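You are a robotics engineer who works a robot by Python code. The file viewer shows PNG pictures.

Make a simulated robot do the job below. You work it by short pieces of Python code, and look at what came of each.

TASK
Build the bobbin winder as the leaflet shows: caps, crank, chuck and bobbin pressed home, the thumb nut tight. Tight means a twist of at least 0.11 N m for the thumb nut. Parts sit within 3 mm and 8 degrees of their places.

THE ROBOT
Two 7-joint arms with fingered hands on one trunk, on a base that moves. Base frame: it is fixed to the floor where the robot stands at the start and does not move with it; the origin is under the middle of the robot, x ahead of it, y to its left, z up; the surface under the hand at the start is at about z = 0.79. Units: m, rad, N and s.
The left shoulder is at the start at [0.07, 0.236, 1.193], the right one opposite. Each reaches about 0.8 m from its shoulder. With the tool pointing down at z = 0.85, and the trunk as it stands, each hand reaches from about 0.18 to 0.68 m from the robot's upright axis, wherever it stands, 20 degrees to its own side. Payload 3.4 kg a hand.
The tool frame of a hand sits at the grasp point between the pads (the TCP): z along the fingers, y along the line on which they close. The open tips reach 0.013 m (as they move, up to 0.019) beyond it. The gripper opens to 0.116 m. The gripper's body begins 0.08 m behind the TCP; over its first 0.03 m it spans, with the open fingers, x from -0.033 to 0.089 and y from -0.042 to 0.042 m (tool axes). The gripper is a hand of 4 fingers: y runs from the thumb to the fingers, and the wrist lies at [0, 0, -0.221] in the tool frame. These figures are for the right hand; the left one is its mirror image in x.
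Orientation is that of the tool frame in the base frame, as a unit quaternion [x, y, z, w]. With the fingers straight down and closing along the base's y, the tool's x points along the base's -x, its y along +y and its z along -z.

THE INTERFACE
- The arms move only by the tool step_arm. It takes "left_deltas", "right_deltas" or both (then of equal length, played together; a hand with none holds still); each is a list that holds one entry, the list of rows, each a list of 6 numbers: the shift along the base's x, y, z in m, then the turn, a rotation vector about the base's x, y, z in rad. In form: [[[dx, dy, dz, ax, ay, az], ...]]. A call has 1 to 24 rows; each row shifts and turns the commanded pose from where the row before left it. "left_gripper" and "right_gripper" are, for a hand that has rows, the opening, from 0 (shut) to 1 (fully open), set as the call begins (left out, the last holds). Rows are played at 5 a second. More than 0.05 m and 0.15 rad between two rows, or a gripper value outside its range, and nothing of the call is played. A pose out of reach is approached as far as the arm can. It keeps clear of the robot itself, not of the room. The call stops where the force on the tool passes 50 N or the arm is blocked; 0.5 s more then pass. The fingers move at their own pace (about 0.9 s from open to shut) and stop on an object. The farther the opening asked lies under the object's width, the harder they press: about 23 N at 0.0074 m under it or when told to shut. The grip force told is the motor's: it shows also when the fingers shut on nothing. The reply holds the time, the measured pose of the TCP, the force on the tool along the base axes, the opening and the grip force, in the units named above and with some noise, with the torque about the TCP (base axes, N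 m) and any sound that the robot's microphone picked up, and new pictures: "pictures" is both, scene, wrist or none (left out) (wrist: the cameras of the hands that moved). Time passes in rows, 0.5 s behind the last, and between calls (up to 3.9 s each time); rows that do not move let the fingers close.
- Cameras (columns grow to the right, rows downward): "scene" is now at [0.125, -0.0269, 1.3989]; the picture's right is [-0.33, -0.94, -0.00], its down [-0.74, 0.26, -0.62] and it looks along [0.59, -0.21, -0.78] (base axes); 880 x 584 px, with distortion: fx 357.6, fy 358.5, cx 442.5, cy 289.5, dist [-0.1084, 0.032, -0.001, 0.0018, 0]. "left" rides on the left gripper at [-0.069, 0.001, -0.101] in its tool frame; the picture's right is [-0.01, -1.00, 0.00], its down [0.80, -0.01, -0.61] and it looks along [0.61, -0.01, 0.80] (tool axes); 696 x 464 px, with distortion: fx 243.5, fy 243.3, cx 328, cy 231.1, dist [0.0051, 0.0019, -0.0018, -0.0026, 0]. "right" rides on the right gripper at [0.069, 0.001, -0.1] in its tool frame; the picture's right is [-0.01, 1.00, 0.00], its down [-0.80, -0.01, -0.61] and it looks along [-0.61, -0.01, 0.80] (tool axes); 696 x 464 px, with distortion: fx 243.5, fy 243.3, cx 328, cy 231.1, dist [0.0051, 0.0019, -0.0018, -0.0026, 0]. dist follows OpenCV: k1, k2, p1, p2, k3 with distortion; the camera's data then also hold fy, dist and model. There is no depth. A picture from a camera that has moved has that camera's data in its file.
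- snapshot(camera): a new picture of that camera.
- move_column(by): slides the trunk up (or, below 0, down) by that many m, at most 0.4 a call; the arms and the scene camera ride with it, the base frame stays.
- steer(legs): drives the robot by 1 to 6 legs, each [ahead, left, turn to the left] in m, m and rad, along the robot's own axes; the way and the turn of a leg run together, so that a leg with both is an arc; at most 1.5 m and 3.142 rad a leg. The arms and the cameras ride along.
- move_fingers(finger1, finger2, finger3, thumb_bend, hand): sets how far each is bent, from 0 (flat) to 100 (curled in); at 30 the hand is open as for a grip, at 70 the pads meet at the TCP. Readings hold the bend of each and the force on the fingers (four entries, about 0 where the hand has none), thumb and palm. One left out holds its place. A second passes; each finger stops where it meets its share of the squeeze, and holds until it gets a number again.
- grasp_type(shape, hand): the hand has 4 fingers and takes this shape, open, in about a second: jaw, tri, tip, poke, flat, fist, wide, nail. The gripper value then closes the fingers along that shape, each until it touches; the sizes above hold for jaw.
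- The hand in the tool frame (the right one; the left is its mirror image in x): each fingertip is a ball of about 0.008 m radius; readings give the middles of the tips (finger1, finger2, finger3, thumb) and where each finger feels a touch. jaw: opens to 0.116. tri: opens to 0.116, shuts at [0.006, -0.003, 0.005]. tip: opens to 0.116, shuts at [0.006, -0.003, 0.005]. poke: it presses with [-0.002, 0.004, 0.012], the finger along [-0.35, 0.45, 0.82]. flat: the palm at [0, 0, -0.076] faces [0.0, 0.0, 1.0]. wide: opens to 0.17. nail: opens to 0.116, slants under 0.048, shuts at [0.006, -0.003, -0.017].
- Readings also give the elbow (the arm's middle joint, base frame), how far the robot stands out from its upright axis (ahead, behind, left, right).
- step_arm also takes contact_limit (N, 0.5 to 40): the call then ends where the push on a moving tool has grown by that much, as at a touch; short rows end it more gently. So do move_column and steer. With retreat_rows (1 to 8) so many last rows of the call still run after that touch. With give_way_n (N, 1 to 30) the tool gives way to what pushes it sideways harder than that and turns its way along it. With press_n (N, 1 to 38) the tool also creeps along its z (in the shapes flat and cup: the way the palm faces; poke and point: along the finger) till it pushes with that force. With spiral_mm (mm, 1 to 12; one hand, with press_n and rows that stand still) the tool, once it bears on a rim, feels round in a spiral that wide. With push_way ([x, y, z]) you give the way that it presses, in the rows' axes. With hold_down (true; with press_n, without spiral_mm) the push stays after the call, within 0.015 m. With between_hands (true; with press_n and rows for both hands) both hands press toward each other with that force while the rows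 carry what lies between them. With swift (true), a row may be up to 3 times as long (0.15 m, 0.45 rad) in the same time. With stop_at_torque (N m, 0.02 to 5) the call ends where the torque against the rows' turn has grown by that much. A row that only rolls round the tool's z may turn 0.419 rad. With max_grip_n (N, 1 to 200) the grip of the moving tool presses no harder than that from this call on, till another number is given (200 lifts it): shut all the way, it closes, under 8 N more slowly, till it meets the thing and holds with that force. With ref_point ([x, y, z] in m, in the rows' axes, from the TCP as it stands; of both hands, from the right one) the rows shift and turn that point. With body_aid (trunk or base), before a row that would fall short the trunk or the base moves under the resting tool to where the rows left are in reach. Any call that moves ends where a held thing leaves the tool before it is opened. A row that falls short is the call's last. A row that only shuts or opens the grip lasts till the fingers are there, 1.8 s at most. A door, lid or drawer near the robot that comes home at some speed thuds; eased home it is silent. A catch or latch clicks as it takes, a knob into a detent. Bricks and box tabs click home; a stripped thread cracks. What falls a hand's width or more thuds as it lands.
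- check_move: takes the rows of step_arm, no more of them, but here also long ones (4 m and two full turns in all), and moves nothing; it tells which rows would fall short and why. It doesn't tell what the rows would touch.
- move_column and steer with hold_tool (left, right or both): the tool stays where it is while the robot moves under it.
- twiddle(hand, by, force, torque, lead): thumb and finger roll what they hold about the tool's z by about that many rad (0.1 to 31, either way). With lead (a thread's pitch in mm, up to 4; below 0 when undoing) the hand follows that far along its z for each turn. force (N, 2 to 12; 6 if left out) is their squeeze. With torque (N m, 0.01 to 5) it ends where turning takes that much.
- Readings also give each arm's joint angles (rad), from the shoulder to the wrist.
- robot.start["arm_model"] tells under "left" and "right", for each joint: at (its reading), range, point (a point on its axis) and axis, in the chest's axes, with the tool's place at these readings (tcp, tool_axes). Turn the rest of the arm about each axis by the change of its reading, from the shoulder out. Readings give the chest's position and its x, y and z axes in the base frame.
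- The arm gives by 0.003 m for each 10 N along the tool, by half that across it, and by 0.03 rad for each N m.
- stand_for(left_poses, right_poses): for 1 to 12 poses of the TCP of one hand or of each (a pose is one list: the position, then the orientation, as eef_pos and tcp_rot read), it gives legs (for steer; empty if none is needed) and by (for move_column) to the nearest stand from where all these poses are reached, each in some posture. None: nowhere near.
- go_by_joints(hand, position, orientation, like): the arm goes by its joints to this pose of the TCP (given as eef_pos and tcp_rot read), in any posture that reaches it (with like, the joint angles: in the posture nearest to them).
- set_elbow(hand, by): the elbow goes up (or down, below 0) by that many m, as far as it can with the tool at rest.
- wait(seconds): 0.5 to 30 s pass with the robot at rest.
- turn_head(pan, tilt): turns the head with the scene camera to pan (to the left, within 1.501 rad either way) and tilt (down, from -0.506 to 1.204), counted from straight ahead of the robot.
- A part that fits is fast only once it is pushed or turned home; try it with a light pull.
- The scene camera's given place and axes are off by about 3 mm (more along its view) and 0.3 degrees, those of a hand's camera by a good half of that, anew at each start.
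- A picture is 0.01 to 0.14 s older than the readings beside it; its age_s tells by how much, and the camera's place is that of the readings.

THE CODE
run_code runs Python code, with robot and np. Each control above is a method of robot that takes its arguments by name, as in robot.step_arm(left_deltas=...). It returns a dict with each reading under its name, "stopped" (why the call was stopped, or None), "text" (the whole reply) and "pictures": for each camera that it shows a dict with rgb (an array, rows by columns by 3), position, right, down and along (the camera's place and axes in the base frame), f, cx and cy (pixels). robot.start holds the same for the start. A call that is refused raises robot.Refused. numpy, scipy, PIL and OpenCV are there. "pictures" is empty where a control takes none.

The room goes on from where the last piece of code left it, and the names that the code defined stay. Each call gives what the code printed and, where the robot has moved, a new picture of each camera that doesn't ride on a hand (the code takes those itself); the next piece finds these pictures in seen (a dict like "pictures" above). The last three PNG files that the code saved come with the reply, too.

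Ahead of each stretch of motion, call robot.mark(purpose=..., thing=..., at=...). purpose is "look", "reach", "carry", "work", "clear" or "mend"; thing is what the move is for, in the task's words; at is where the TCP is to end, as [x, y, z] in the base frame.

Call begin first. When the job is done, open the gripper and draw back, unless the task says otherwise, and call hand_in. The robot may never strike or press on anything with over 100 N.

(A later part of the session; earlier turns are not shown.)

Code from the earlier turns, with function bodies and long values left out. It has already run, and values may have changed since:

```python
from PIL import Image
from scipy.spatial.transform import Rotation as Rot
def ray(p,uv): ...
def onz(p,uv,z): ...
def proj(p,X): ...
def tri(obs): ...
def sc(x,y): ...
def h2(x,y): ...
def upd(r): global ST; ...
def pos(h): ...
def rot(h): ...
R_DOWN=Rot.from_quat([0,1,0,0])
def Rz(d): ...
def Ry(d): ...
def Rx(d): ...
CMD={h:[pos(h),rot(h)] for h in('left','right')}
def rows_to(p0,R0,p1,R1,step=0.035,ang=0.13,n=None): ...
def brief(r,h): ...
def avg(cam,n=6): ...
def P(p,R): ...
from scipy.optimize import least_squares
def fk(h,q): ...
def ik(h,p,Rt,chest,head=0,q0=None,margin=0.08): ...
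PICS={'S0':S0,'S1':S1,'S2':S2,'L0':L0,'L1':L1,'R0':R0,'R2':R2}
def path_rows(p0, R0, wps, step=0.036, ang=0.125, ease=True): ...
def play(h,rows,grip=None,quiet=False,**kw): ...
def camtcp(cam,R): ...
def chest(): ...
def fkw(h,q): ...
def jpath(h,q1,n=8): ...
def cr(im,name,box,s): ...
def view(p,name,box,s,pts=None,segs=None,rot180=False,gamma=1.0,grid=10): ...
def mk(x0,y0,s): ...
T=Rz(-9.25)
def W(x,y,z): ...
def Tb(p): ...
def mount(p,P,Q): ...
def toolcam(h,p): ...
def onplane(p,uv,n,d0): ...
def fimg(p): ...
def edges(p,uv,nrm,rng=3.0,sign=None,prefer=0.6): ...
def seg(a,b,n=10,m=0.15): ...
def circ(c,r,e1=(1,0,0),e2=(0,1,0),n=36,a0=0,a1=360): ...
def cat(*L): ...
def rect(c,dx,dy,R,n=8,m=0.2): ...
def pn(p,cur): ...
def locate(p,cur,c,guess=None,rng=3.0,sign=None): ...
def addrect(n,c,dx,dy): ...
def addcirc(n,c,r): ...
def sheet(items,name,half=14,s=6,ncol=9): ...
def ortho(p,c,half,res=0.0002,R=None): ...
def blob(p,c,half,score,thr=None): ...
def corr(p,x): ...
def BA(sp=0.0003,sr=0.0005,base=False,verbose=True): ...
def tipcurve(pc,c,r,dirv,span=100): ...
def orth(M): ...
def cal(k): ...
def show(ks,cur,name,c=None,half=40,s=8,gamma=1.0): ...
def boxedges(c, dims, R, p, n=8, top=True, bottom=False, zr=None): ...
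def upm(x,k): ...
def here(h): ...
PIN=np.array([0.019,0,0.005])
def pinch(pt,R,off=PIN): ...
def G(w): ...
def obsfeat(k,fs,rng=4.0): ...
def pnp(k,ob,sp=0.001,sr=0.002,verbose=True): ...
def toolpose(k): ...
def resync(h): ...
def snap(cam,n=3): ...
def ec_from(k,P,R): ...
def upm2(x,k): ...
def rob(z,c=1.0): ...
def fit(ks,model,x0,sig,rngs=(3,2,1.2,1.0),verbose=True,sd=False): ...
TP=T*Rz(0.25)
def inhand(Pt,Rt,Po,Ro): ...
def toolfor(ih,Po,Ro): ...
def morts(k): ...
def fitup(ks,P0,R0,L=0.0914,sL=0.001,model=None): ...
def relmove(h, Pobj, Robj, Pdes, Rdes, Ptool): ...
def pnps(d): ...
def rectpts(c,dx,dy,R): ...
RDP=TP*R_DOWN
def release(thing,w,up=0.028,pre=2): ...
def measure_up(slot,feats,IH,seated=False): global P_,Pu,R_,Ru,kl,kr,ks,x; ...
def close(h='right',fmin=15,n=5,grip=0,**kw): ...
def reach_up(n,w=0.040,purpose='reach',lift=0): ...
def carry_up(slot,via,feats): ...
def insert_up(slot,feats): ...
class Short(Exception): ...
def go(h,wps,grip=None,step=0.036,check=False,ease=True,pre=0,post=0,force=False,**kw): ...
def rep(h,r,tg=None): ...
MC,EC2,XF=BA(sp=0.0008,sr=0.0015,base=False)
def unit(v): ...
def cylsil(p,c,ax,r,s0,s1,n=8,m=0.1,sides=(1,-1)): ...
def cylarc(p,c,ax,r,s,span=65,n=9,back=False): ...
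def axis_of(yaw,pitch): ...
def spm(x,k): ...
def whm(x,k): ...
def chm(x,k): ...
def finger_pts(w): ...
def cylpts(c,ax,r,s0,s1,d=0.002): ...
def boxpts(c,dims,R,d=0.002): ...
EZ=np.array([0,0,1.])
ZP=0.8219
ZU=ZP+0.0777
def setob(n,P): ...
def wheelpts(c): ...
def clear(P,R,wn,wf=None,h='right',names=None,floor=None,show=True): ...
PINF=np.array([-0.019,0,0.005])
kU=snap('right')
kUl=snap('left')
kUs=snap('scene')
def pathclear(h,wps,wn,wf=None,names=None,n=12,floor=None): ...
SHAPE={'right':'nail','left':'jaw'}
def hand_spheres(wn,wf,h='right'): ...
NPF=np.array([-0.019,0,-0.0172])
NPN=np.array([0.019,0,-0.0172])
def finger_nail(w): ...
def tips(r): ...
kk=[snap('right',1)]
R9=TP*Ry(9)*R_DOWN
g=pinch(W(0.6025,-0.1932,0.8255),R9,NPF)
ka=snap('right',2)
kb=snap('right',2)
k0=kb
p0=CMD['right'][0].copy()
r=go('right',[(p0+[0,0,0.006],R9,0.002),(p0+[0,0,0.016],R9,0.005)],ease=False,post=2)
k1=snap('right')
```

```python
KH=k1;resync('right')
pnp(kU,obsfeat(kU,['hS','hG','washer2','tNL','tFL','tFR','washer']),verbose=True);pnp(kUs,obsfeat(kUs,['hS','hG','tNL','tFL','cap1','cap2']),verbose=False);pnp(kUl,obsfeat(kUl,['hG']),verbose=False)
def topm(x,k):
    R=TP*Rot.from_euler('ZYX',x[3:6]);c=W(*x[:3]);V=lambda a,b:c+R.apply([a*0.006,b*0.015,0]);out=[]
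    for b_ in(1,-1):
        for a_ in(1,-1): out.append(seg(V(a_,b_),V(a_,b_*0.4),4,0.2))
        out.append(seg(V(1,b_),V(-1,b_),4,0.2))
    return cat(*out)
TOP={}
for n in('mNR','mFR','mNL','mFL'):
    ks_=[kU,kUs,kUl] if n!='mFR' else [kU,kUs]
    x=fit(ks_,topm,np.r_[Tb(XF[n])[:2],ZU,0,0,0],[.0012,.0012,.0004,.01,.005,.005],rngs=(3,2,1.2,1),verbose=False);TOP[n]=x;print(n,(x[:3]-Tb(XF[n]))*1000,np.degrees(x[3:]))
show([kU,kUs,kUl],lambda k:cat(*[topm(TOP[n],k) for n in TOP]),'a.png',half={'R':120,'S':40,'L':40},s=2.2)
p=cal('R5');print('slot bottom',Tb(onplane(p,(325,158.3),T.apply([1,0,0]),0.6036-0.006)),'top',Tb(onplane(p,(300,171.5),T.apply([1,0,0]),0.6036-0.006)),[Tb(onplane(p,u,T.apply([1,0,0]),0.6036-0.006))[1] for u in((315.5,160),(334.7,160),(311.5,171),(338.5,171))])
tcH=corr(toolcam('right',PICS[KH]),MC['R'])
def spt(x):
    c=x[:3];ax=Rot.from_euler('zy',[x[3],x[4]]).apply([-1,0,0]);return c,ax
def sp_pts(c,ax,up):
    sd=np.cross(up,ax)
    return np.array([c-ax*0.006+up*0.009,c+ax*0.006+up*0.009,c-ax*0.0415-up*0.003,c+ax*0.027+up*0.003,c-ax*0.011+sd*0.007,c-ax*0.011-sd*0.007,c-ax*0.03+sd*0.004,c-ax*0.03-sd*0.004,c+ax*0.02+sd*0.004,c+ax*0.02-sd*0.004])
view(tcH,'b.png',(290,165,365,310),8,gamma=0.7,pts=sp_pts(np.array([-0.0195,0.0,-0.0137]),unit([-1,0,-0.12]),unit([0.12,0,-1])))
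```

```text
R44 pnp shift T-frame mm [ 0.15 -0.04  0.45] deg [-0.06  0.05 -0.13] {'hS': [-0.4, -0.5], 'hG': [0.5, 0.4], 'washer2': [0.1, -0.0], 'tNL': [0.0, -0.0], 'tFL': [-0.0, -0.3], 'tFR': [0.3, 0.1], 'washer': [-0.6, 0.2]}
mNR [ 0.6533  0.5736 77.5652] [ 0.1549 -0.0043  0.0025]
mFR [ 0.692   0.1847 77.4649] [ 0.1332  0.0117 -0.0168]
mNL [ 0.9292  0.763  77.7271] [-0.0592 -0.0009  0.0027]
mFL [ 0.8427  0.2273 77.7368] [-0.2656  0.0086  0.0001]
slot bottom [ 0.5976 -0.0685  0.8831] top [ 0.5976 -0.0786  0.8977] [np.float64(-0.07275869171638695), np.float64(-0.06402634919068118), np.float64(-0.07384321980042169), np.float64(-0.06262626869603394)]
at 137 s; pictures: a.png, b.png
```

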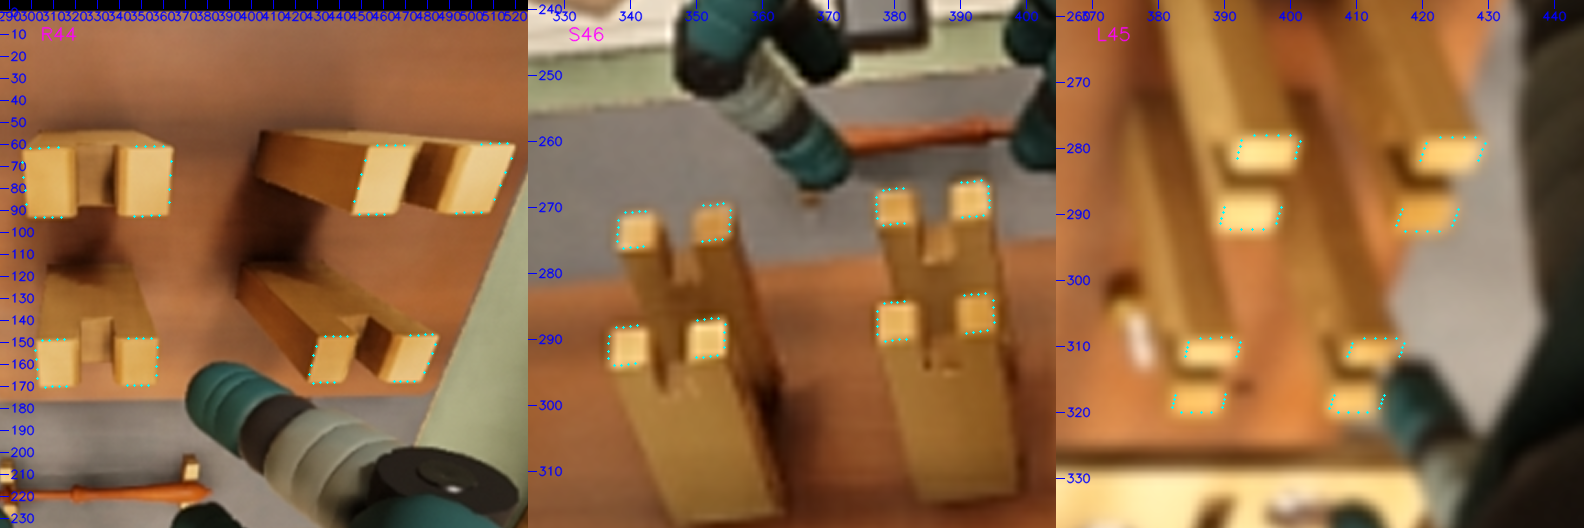

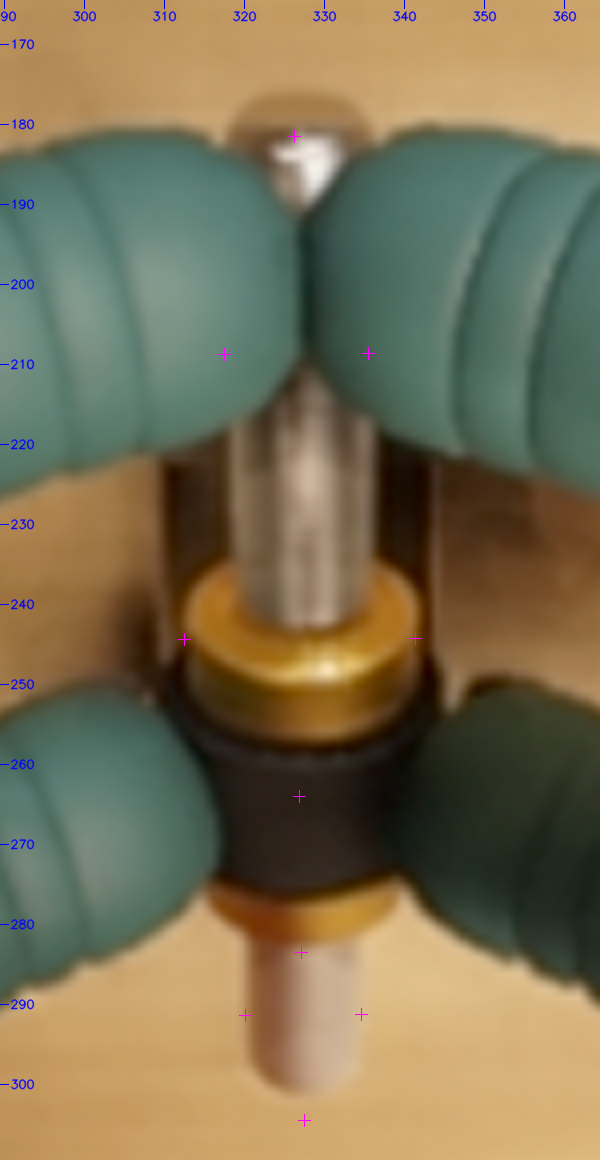

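```python
def f(x):
    c=np.array([x[0],x[1],x[2]]);ax=unit([-1,0,-x[3]]);up=unit([x[3],0,-1])
    P=np.array([c-ax*0.0058+up*0.0088,c+ax*0.0058+up*0.0088,c-ax*x[4]-up*0.003,c+ax*(0.0685-x[4])+up*0.0032,c-ax*0.0122+up*0.004]);uv=proj(tcH,P)
    return np.r_[(uv[:,1]-[259,276.7,176.2,301.3,243.2])/0.7,(uv[:,0]-327.3)/0.5,(x[2]+0.0145)/0.0007,(x[3]-0.125)/0.02,(x[4]-0.0418)/0.0005]
s=least_squares(f,[-0.0165,0,-0.0145,0.125,0.0418],x_scale=[1e-3,1e-3,1e-3,1e-2,1e-3]);print(s.x,s.fun.round(1))
cS=s.x[:3];slope=np.degrees(np.arctan(s.x[3]));RSP=TP*Ry(slope)*R_DOWN
BR=(W(*TOP['mNR'][:3])+W(*TOP['mFR'][:3]))/2;BL_=(W(*TOP['mNL'][:3])+W(*TOP['mFL'][:3]))/2;ZU=BR[2];ZA=ZU-0.0105;print(Tb(BR),Tb(BL_))
tp=pinch([BR[0],BR[1],ZU+0.012],RSP,cS);p0=CMD['right'][0]
print(clear(pinch([BR[0],BR[1],ZA],RSP,cS),RSP,0.0,0.010),clear(pinch([BR[0],BR[1],ZA],RSP,cS),RSP,0.022))
wps=[(p0+W(0,0.008,0.04),R9,0.02),(p0+W(-0.008,0.07,0.085),RSP),(tp+W(0,-0.07,0.018),RSP),(tp+[0,0,0.01],RSP,0.025),(tp,RSP,0.006)]
print(pathclear('right',wps,0.0,0.01))
robot.mark(purpose='carry',thing='spindle',at=tp.tolist())
r=go('right',wps,step=0.03);print(tips(r))
kr,kl,ks=snap('right'),snap('left'),snap('scene')
view(cal(kr),'a.png',(130,60,530,330),3.5,pts=list(XF.values()),grid=20)
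Image.fromarray(np.hstack([view(cal(kl),None,(350,250,450,350),8),view(cal(ks),None,(335,235,435,335),8)])).save('b.png')
```

```text
[-0.0166  0.0002 -0.0134  0.1131  0.0412] [ 0.5  2.6 -0.6 -0.1 -1.8  0.   0.4 -1.2  1.1 -0.1  1.6 -0.6 -1.1]
[0.5697 0.1473 0.8994] [0.5697 0.2166 0.8997]
{'mNL': 11.7, 'mNR': 0.8, 'mFL': 7.8, 'mFR': 1.3} {'mNL': 10.0, 'mNR': 2.1, 'mFL': 6.8, 'mFR': 2.3}
{'mFR': 10.0, 'mNR': 13.7}
[140.1] r cmd=[0.5517 0.147  0.9   ] read-cmd=[  3.2 -94.9  17.4] cam-cmd=[  5.4 -94.   16.3] rot=[-0.4  0.3  0.1] F'=[-0.5 -1.  -0.5] Tq'=[ 0.02  0.04 -0.01] w=0.0 ff=[0.0, 0.1, 0.1, 0.1, 0.0, 0.1] stop=stopped in row 14 (right hand): the held thing left the tool; the comm heard: thud
near 4.8 (z -19.5) far 5.5 (z -22.1)
at 142 s; pictures: scene, a.png, b.png
```

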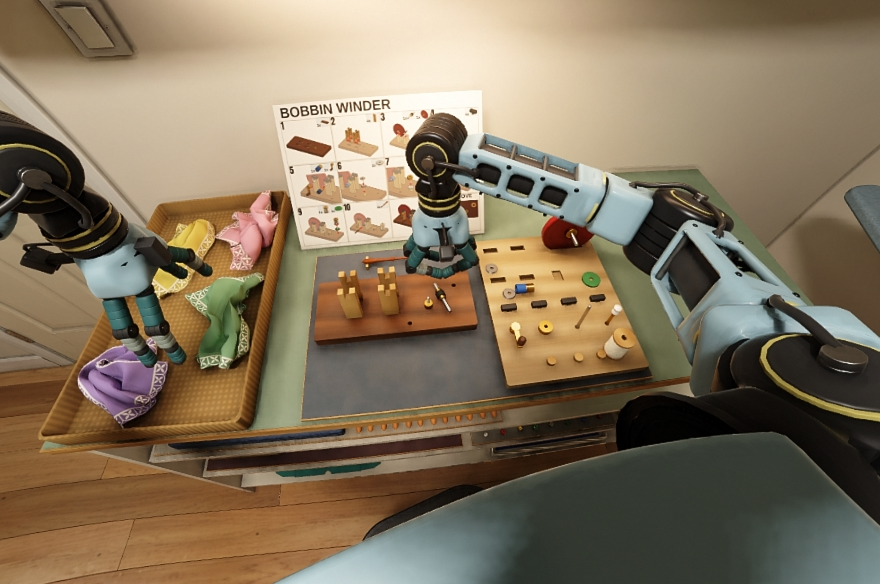

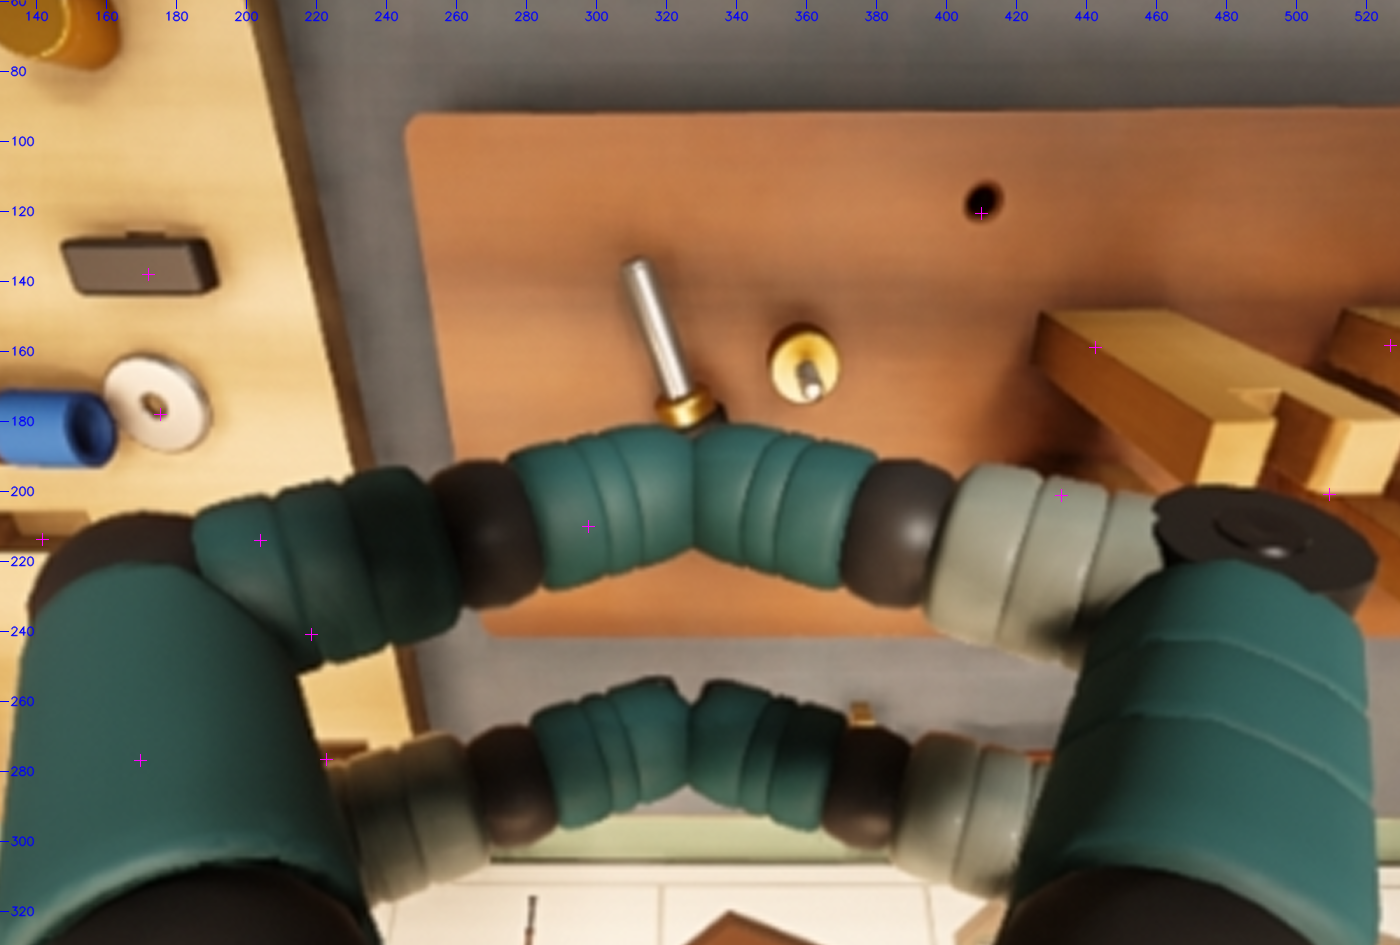

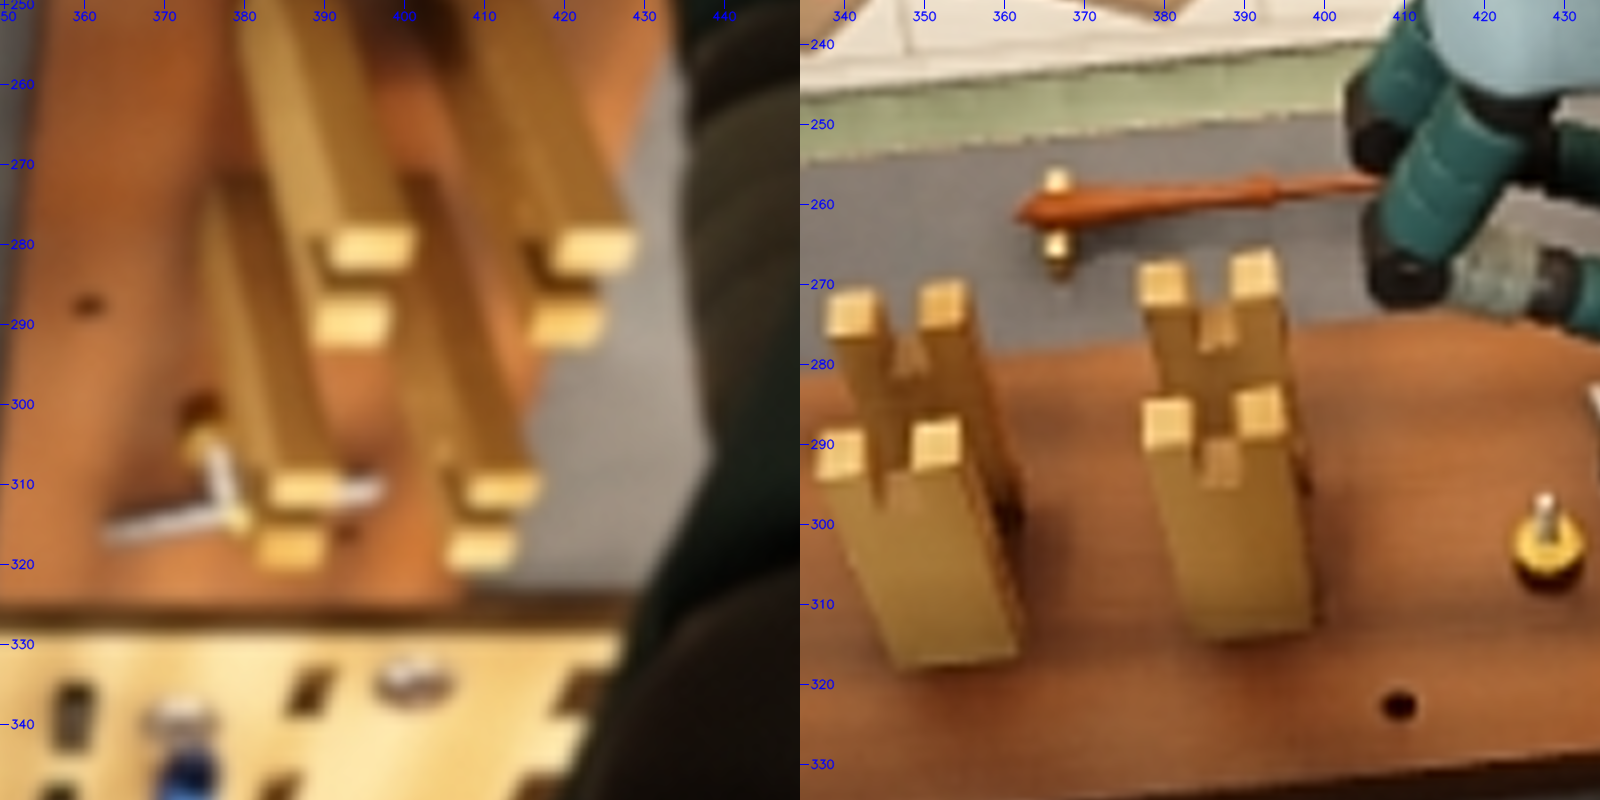

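```python
r=upd(robot.wait(seconds=1.0))
kr,kl,ks2=snap('right'),snap('left'),snap('scene',5)
pnp(kr,obsfeat(kr,['hG','cap1','washer'],rng=5));pnp(ks2,obsfeat(ks2,['hS','hG','tNL','tFL','tFR','cap1','cap2','cap3']))
Image.fromarray(np.hstack([view(cal(ks),None,(415,270,470,330),13),view(cal(ks2),None,(415,270,470,330),13,pts=[XF['hS']])])).save('a.png')
view(cal(kr),'b.png',(285,110,425,200),10,pts=[XF['hG']])
```

```text
R73 pnp shift T-frame mm [ 1.88  0.36 -0.35] deg [ 0.02 -0.09  0.02] {'hG': [-0.1, 0.1], 'cap1': [0.1, -0.1], 'washer': [0.0, 0.1]}
S75 pnp shift T-frame mm [-0.02  0.01  0.04] deg [-0.01 -0.01 -0.  ] {'hS': [0.1, -0.0], 'hG': [-0.1, 0.1], 'tNL': [0.1, -0.2], 'tFL': [-0.0, 0.0], 'tFR': [0.0, 0.0], 'cap1': [-0.1, 0.0], 'cap2': [0.1, 0.0], 'cap3': [-0.1, -0.0]}
at 143 s; pictures: scene, a.png, b.png
```

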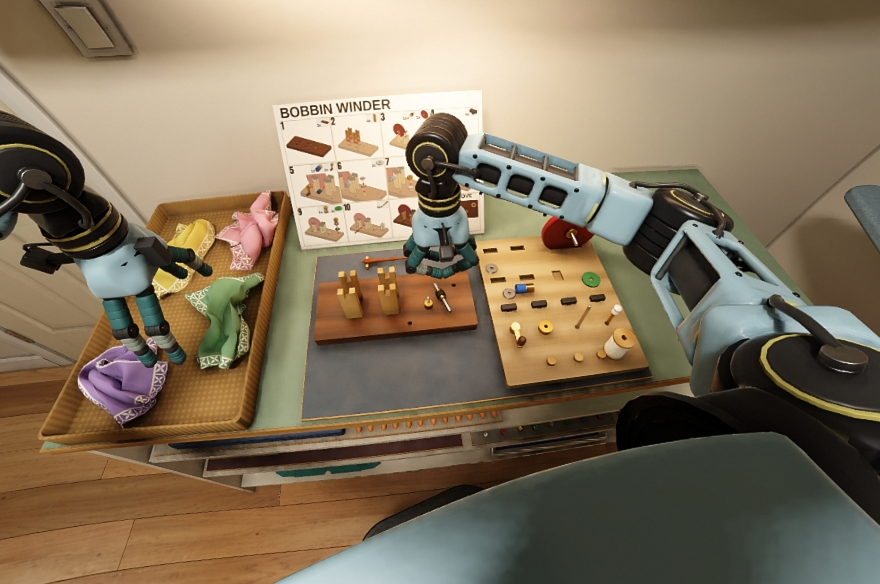

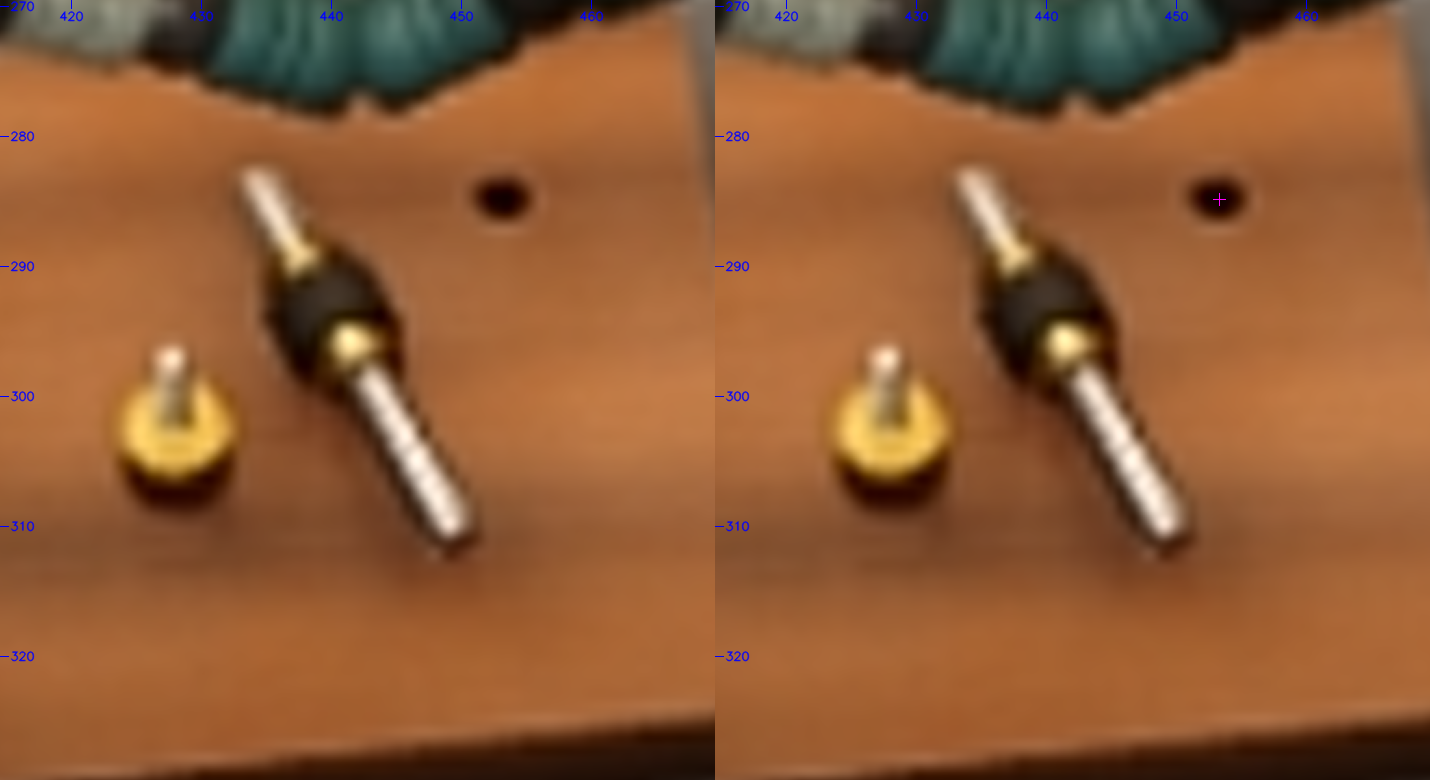

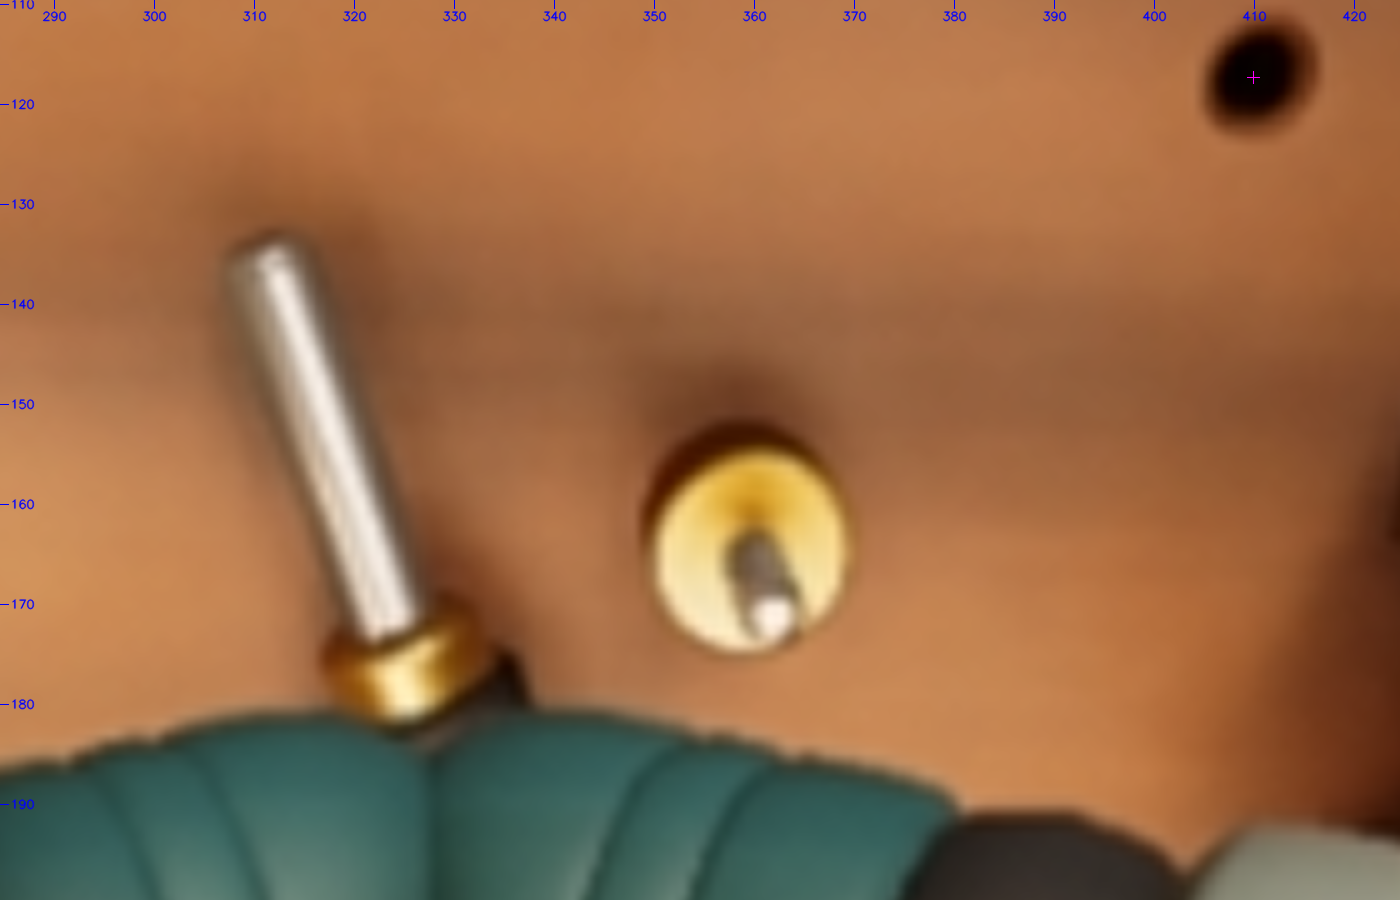

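```python
pnp(kl,obsfeat(kl,['hG']),verbose=False)
pr,ps,pl=cal(kr),cal(ks2),cal(kl)
F_,res=tri([(pr,(311.3,135)),(ps,(449.7,310.3)),(pl,(362.8,316.3))]);print('front',Tb(F_),res)
B_,res=tri([(ps,(434.2,283)),(pl,(397.3,310.6))]);print('back',Tb(B_),res,np.linalg.norm(B_-F_))
ax=unit(B_-F_);C_=F_+ax*0.0413;print('centre',Tb(C_),'yaw',np.degrees(np.arctan2(Tb(ax)[1],Tb(ax)[0])),'pitch',np.degrees(np.arcsin(ax[2])),proj(ps,C_),Tb(onz(ps,(440,294),ZP+0.008)))
def bossm(x,k):
    p=cal(k);c=W(*x[:3]);return circ(c,x[3],n=24)
ks_=['R21','R14','R38','R4','R44',kr]
X0,_=tri([(pr,(359.7,164.7)),(ps,(428,302))]);BOSS=fit(ks_,bossm,np.r_[Tb(X0),0.008],[.001,.001,.002,.001],sd=True);print(BOSS)
ST_,res=tri([(pr,(361.8,171.2)),(ps,(427.7,297)),(cal('R21'),(228.8,144.3)),(cal('R38'),(208,80)),(cal('R4'),(535,69))]);print('stud top',Tb(ST_),res)
show(['R21','R14','R4'],lambda k:np.vstack([bossm(BOSS,k)[0],ST_]),'a.png',half=26,s=9)
setob('stud',np.vstack([cylpts(W(*BOSS[:3]),EZ,0.008,-0.01,0),cylpts(W(*BOSS[:3]),EZ,0.0025,0,ST_[2]-BOSS[2])]))
yaw=np.degrees(np.arctan2(ax[1],ax[0]));Rg=Rz(yaw)*R_DOWN
for nm,PP in(('near',NPN),('far',NPF)):
  for w in(0.024,0.028): print(nm,w,clear(pinch([C_[0],C_[1],ZP+0.0095],Rg,PP),Rg,w))
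SHAPE['right']='tip'
for nm,PP in(('near',PIN),('far',PINF)):
  for w in(0.024,0.028): print('tip',nm,w,clear(pinch([C_[0],C_[1],ZP+0.0095],Rg,PP),Rg,w))
SHAPE['right']='nail'
```

```text
front [0.5323 0.0395 0.8311] [array([-0.4,  0. ]), array([-0.2,  0.7]), array([0.5, 0.4])]
back [0.5982 0.061  0.8316] [array([-0. ,  0.3]), array([0.3, 0.2])] 0.06931344259042913
centre [0.5716 0.0523 0.8314] yaw 18.033014469895846 pitch 0.40942735037186767 [[440.1733 294.1414]] [0.573  0.0525 0.8299]
med res px 0.28 n 141 sd [0.08 0.1  0.21 0.06]
[0.5544 0.077  0.8338 0.0076]
stud top [0.5545 0.0771 0.8505] [array([-0.4,  0.5]), array([0.1, 0.1]), array([ 0.1, -0.3]), array([ 0.2, -0.3]), array([0.4, 0.2])]
near 0.024 {'mNR': 11.4, 'mFR': -0.1, 'stud': -6.0}
near 0.028 {'mNR': 10.5, 'mFR': -1.0, 'stud': -6.8}
far 0.024 {'mNR': 11.4, 'stud': -6.0}
far 0.028 {'mNR': 10.5, 'stud': -6.8}
tip near 0.024 {'mFR': 12.1, 'stud': -5.2}
tip near 0.028 {'mFR': 10.9, 'stud': -6.0}
tip far 0.024 {'stud': -5.2}
tip far 0.028 {'stud': -6.0}
at 143 s; pictures: a.png
```

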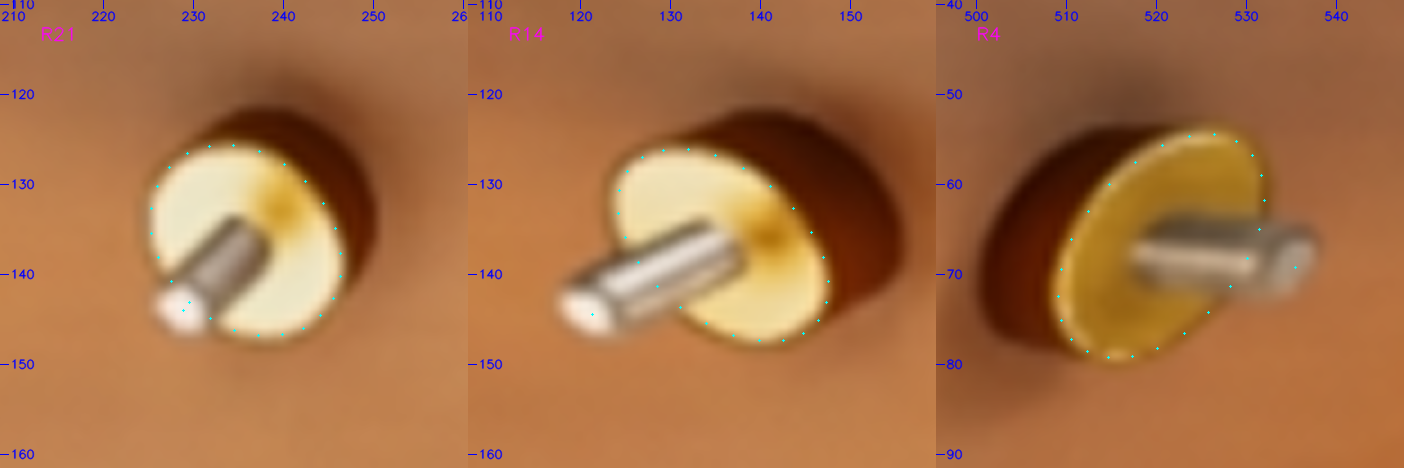

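```python
axh=unit([ax[0],ax[1],0]);sdh=np.cross(EZ,axh)
setob('spin',np.vstack([cylpts(C_,ax,0.009,-0.006,0.006,0.001),cylpts(C_,ax,0.004,-0.0413,0.027,0.001),cylpts(C_,ax,0.007,-0.012,0.012,0.001)]))
setob('stud',np.vstack([cylpts(W(*BOSS[:3]),EZ,0.008,-0.01,0,0.001),cylpts(W(*BOSS[:3]),EZ,0.0025,0,ST_[2]-BOSS[2],0.001)]))
for shp,PP in(('nail',NPF),('tip',PINF)):
    SHAPE['right']=shp;res=[]
    for da in(0,0.001,0.002):
      for dl in(-0.001,-0.002,-0.003,-0.004):
        for dy in(0,-6,-10,-14):
          for w in(0.026,):
            Rg=Rz(yaw+dy)*R_DOWN;c=C_+axh*da+sdh*dl;c[2]=ZP+0.0097
            cl=clear(pinch(c,Rg,PP),Rg,w,names=['stud','spin','mNR','mFR']);res.append((min(cl.values()),da,dl,dy,cl))
    res.sort(key=lambda t:-t[0])
    for t in res[:7]: print(shp,t)
    for t in [t for t in res if t[3]==-10][:3]: print(' ',shp,t)
SHAPE['right']='nail'
```

```text
nail (1.2, 0.002, -0.002, -14, {'stud': 2.0, 'spin': 1.2, 'mNR': 13.6, 'mFR': 12.9})
nail (1.0, 0.001, -0.002, -14, {'stud': 1.0, 'spin': 1.2, 'mNR': 13.4, 'mFR': 13.7})
nail (0.5, 0.002, -0.003, -10, {'stud': 0.5, 'spin': 0.7, 'mNR': 12.9})
nail (0.5, 0.002, -0.003, -14, {'stud': 2.4, 'spin': 0.5, 'mNR': 14.6, 'mFR': 13.6})
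nail (0.4, 0, -0.003, -14, {'stud': 0.6, 'spin': 0.4, 'mNR': 14.1})
nail (0.4, 0.001, -0.003, -14, {'stud': 1.5, 'spin': 0.4, 'mNR': 14.3, 'mFR': 14.3})
nail (0.3, 0.002, -0.002, -10, {'stud': 0.3, 'spin': 1.7, 'mNR': 11.9})
  nail (0.5, 0.002, -0.003, -10, {'stud': 0.5, 'spin': 0.7, 'mNR': 12.9})
  nail (0.3, 0.002, -0.002, -10, {'stud': 0.3, 'spin': 1.7, 'mNR': 11.9})
  nail (-0.1, 0.002, -0.001, -10, {'stud': -0.1, 'spin': 2.7, 'mNR': 10.9})
tip (1.2, 0.001, -0.002, -14, {'stud': 1.3, 'spin': 1.2})
tip (1.2, 0.002, -0.002, -14, {'stud': 2.2, 'spin': 1.2})
tip (0.7, 0.002, -0.003, -10, {'stud': 1.1, 'spin': 0.7})
tip (0.6, 0.002, -0.002, -10, {'stud': 0.6, 'spin': 1.7})
tip (0.5, 0, -0.002, -14, {'stud': 0.5, 'spin': 1.2})
tip (0.5, 0.002, -0.003, -14, {'stud': 2.7, 'spin': 0.5})
tip (0.4, 0, -0.003, -14, {'stud': 0.9, 'spin': 0.4})
  tip (0.7, 0.002, -0.003, -10, {'stud': 1.1, 'spin': 0.7})
  tip (0.6, 0.002, -0.002, -10, {'stud': 0.6, 'spin': 1.7})
  tip (0.2, 0.001, -0.003, -10, {'stud': 0.2, 'spin': 0.7})
at 143 s; pictures: none, as the robot has not moved
```

```python
P_,R_=toolpose(kr);CMD['right']=[P_,R_]
Rg=Rz(yaw-12)*R_DOWN;c=C_+axh*0.001+sdh*(-0.0025);c[2]=ZP+0.0097;g=pinch(c,Rg,NPF)
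wps=[(g+[0,0,0.04],Rg,0.025),(g+[0,0,0.02],Rg,0.012)];print(pathclear('right',wps,0.026))
robot.mark(purpose='mend',thing='spindle',at=g.tolist())
r=go('right',wps,grip=G(0.026),max_grip_n=200,ease=False)
kr=snap('right');pnp(kr,obsfeat(kr,['hG','cap1'],rng=5));P_,R_=toolpose(kr);print(Tb(P_-CMD['right'][0])*1000)
view(cal(kr),'a.png',(200,100,480,320),5,pts=np.vstack([XF['hG'],ST_,W(*BOSS[:3]),sp_pts(C_,ax,EZ)]),grid=20)
```

```text
{'mNR': 13.0, 'stud': 6.4, 'spin': 10.1}
[144.3] r cmd=[0.5544 0.0483 0.8344] read-cmd=[ 0.3 -1.4 -1.6] cam-cmd=[ 0.5 -1.  -0.9] rot=[-0.   0.1  0.1] F'=[-0.   0.9 -0.2] Tq'=[-0.02 -0.03  0.01] w=0.0257 ff=[0.0, 0.0, 0.0, 0.1, 0.1, 0.0] stop=None
R76 pnp shift T-frame mm [-0.14  0.3   0.32] deg [ 0.06  0.01 -0.16] {'hG': [0.0, 0.2], 'cap1': [0.0, -0.2]}
[ 0.3419 -0.7463 -0.5933]
at 144 s; pictures: scene, a.png
```

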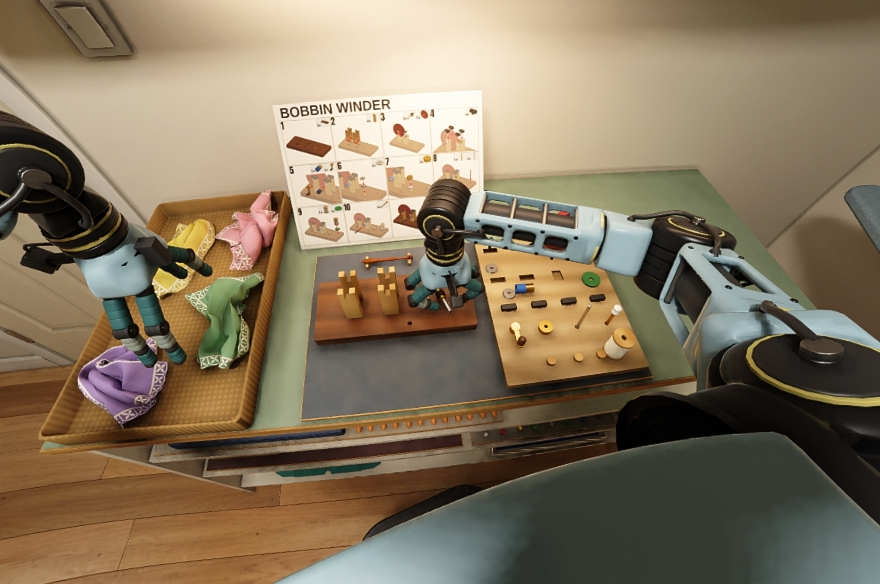

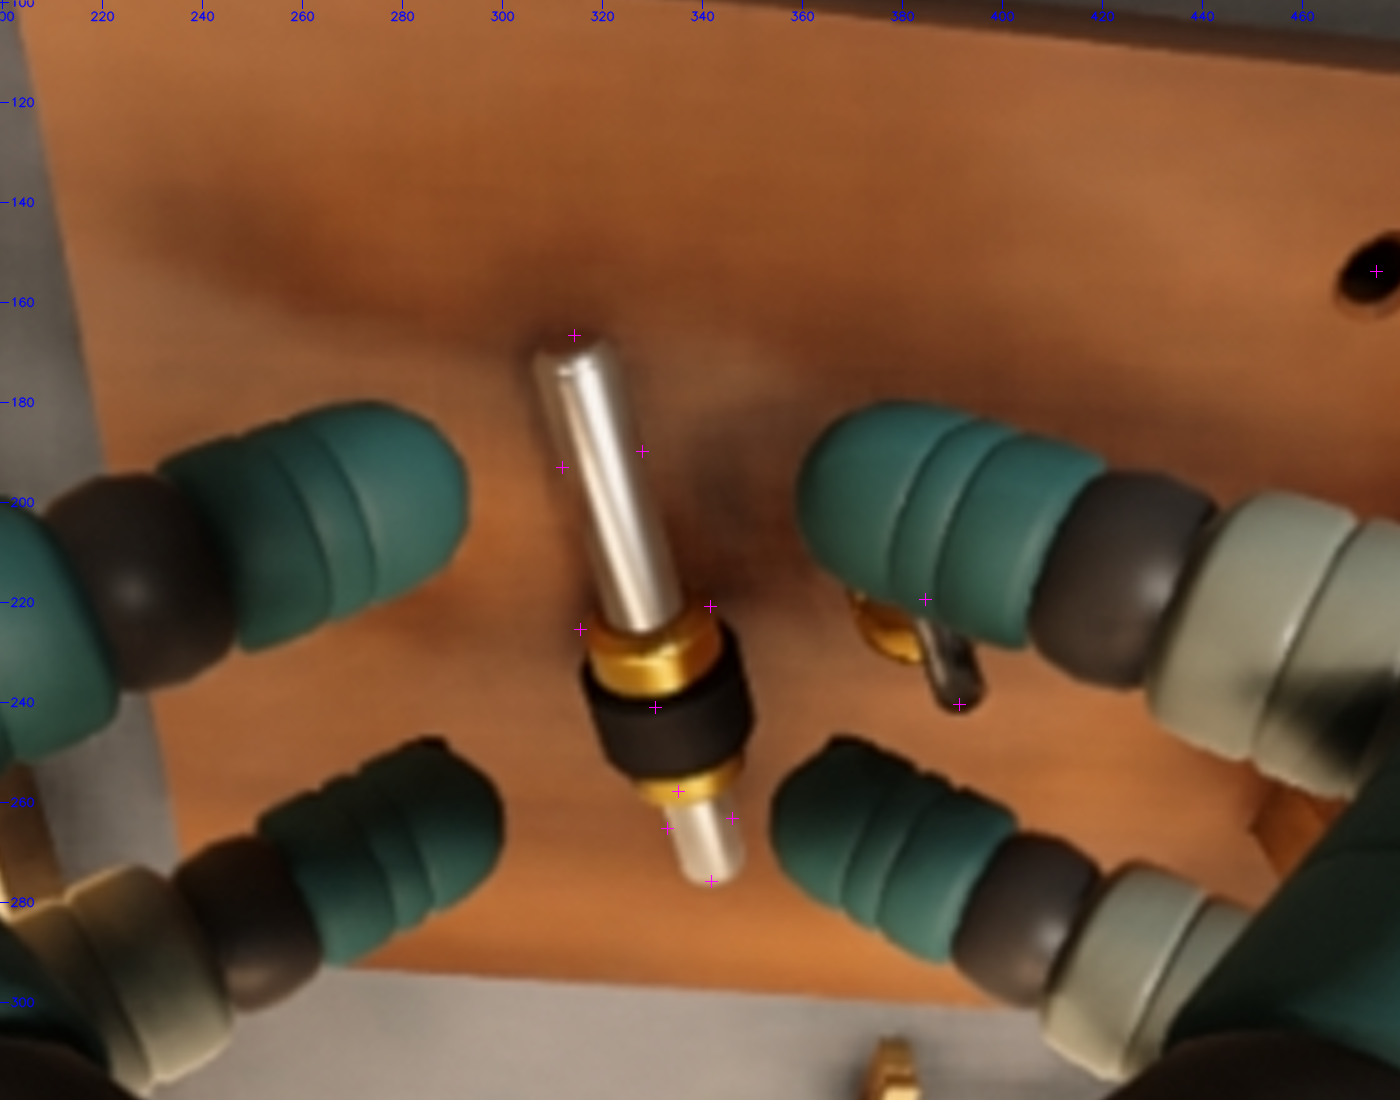

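```python
tg=g-(P_-CMD['right'][0])*[1,1,0]
r=go('right',[(tg+[0,0,0.006],Rg,0.005),(tg-[0,0,0.003],Rg,0.002)],ease=False,contact_limit=2.5);print(r.get('right_touch'))
ka=snap('right',2)
tch=r.get('right_touch')
okz=abs(pos('right')[2]-g[2])<0.003
print(okz,pos('right')[2]-g[2])
if okz:
    r=go('right',[],grip=0,pre=10,max_grip_n=16,press_n=2);print(tips(r),r.get('right_touch'),r['right_gripper_force'],r.get('right_mean force'))
kb=snap('right',2)
Image.fromarray(np.hstack([view(cal(k),None,(250,150,410,310),5,grid=20,gamma=0.7) for k in(ka,kb)])).save('a.png')
```

```text
[146.3] r cmd=[0.5541 0.049  0.8114] read-cmd=[-1.5  0.2  3.3] cam-cmd=[-0.4  0.6  2.5] rot=[0.1 0.2 0. ] F'=[ 1.1  0.1 -0.2] Tq'=[-0.02  0.04 -0.02] w=0.0261 ff=[0.1, 0.3, 0.0, 0.0, 0.0, 0.0] stop=stopped in row 8 (right hand): the force on the tool changed by as muc
[None, [-0.0121, 0.027, -0.02], None, None]
True 0.00029999999999996696
[149.6] r cmd=[0.5531 0.0494 0.8143] read-cmd=[-0.3 -1.  -0.9] cam-cmd=[-0.4  0.6 -1. ] rot=[ 0.1 -0.2 -0. ] F'=[1.5 0.8 3. ] Tq'=[ 0.02  0.01 -0.03] w=0.0075 ff=[9.6, 13.7, 12.5, 0.0, 9.5, 0.1] stop=None
near 9.1 (z -17.9) far 14.1 (z -17.9) [[0.0194, 0.0046, -0.0178], [-0.0184, 0.01, -0.0168], [-0.0192, -0.0088, -0.0179], [0.0189, -0.0036, -0.0181]] 16.1 [0.47, -0.53, 1.66]
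at 150 s; pictures: scene, a.png
```

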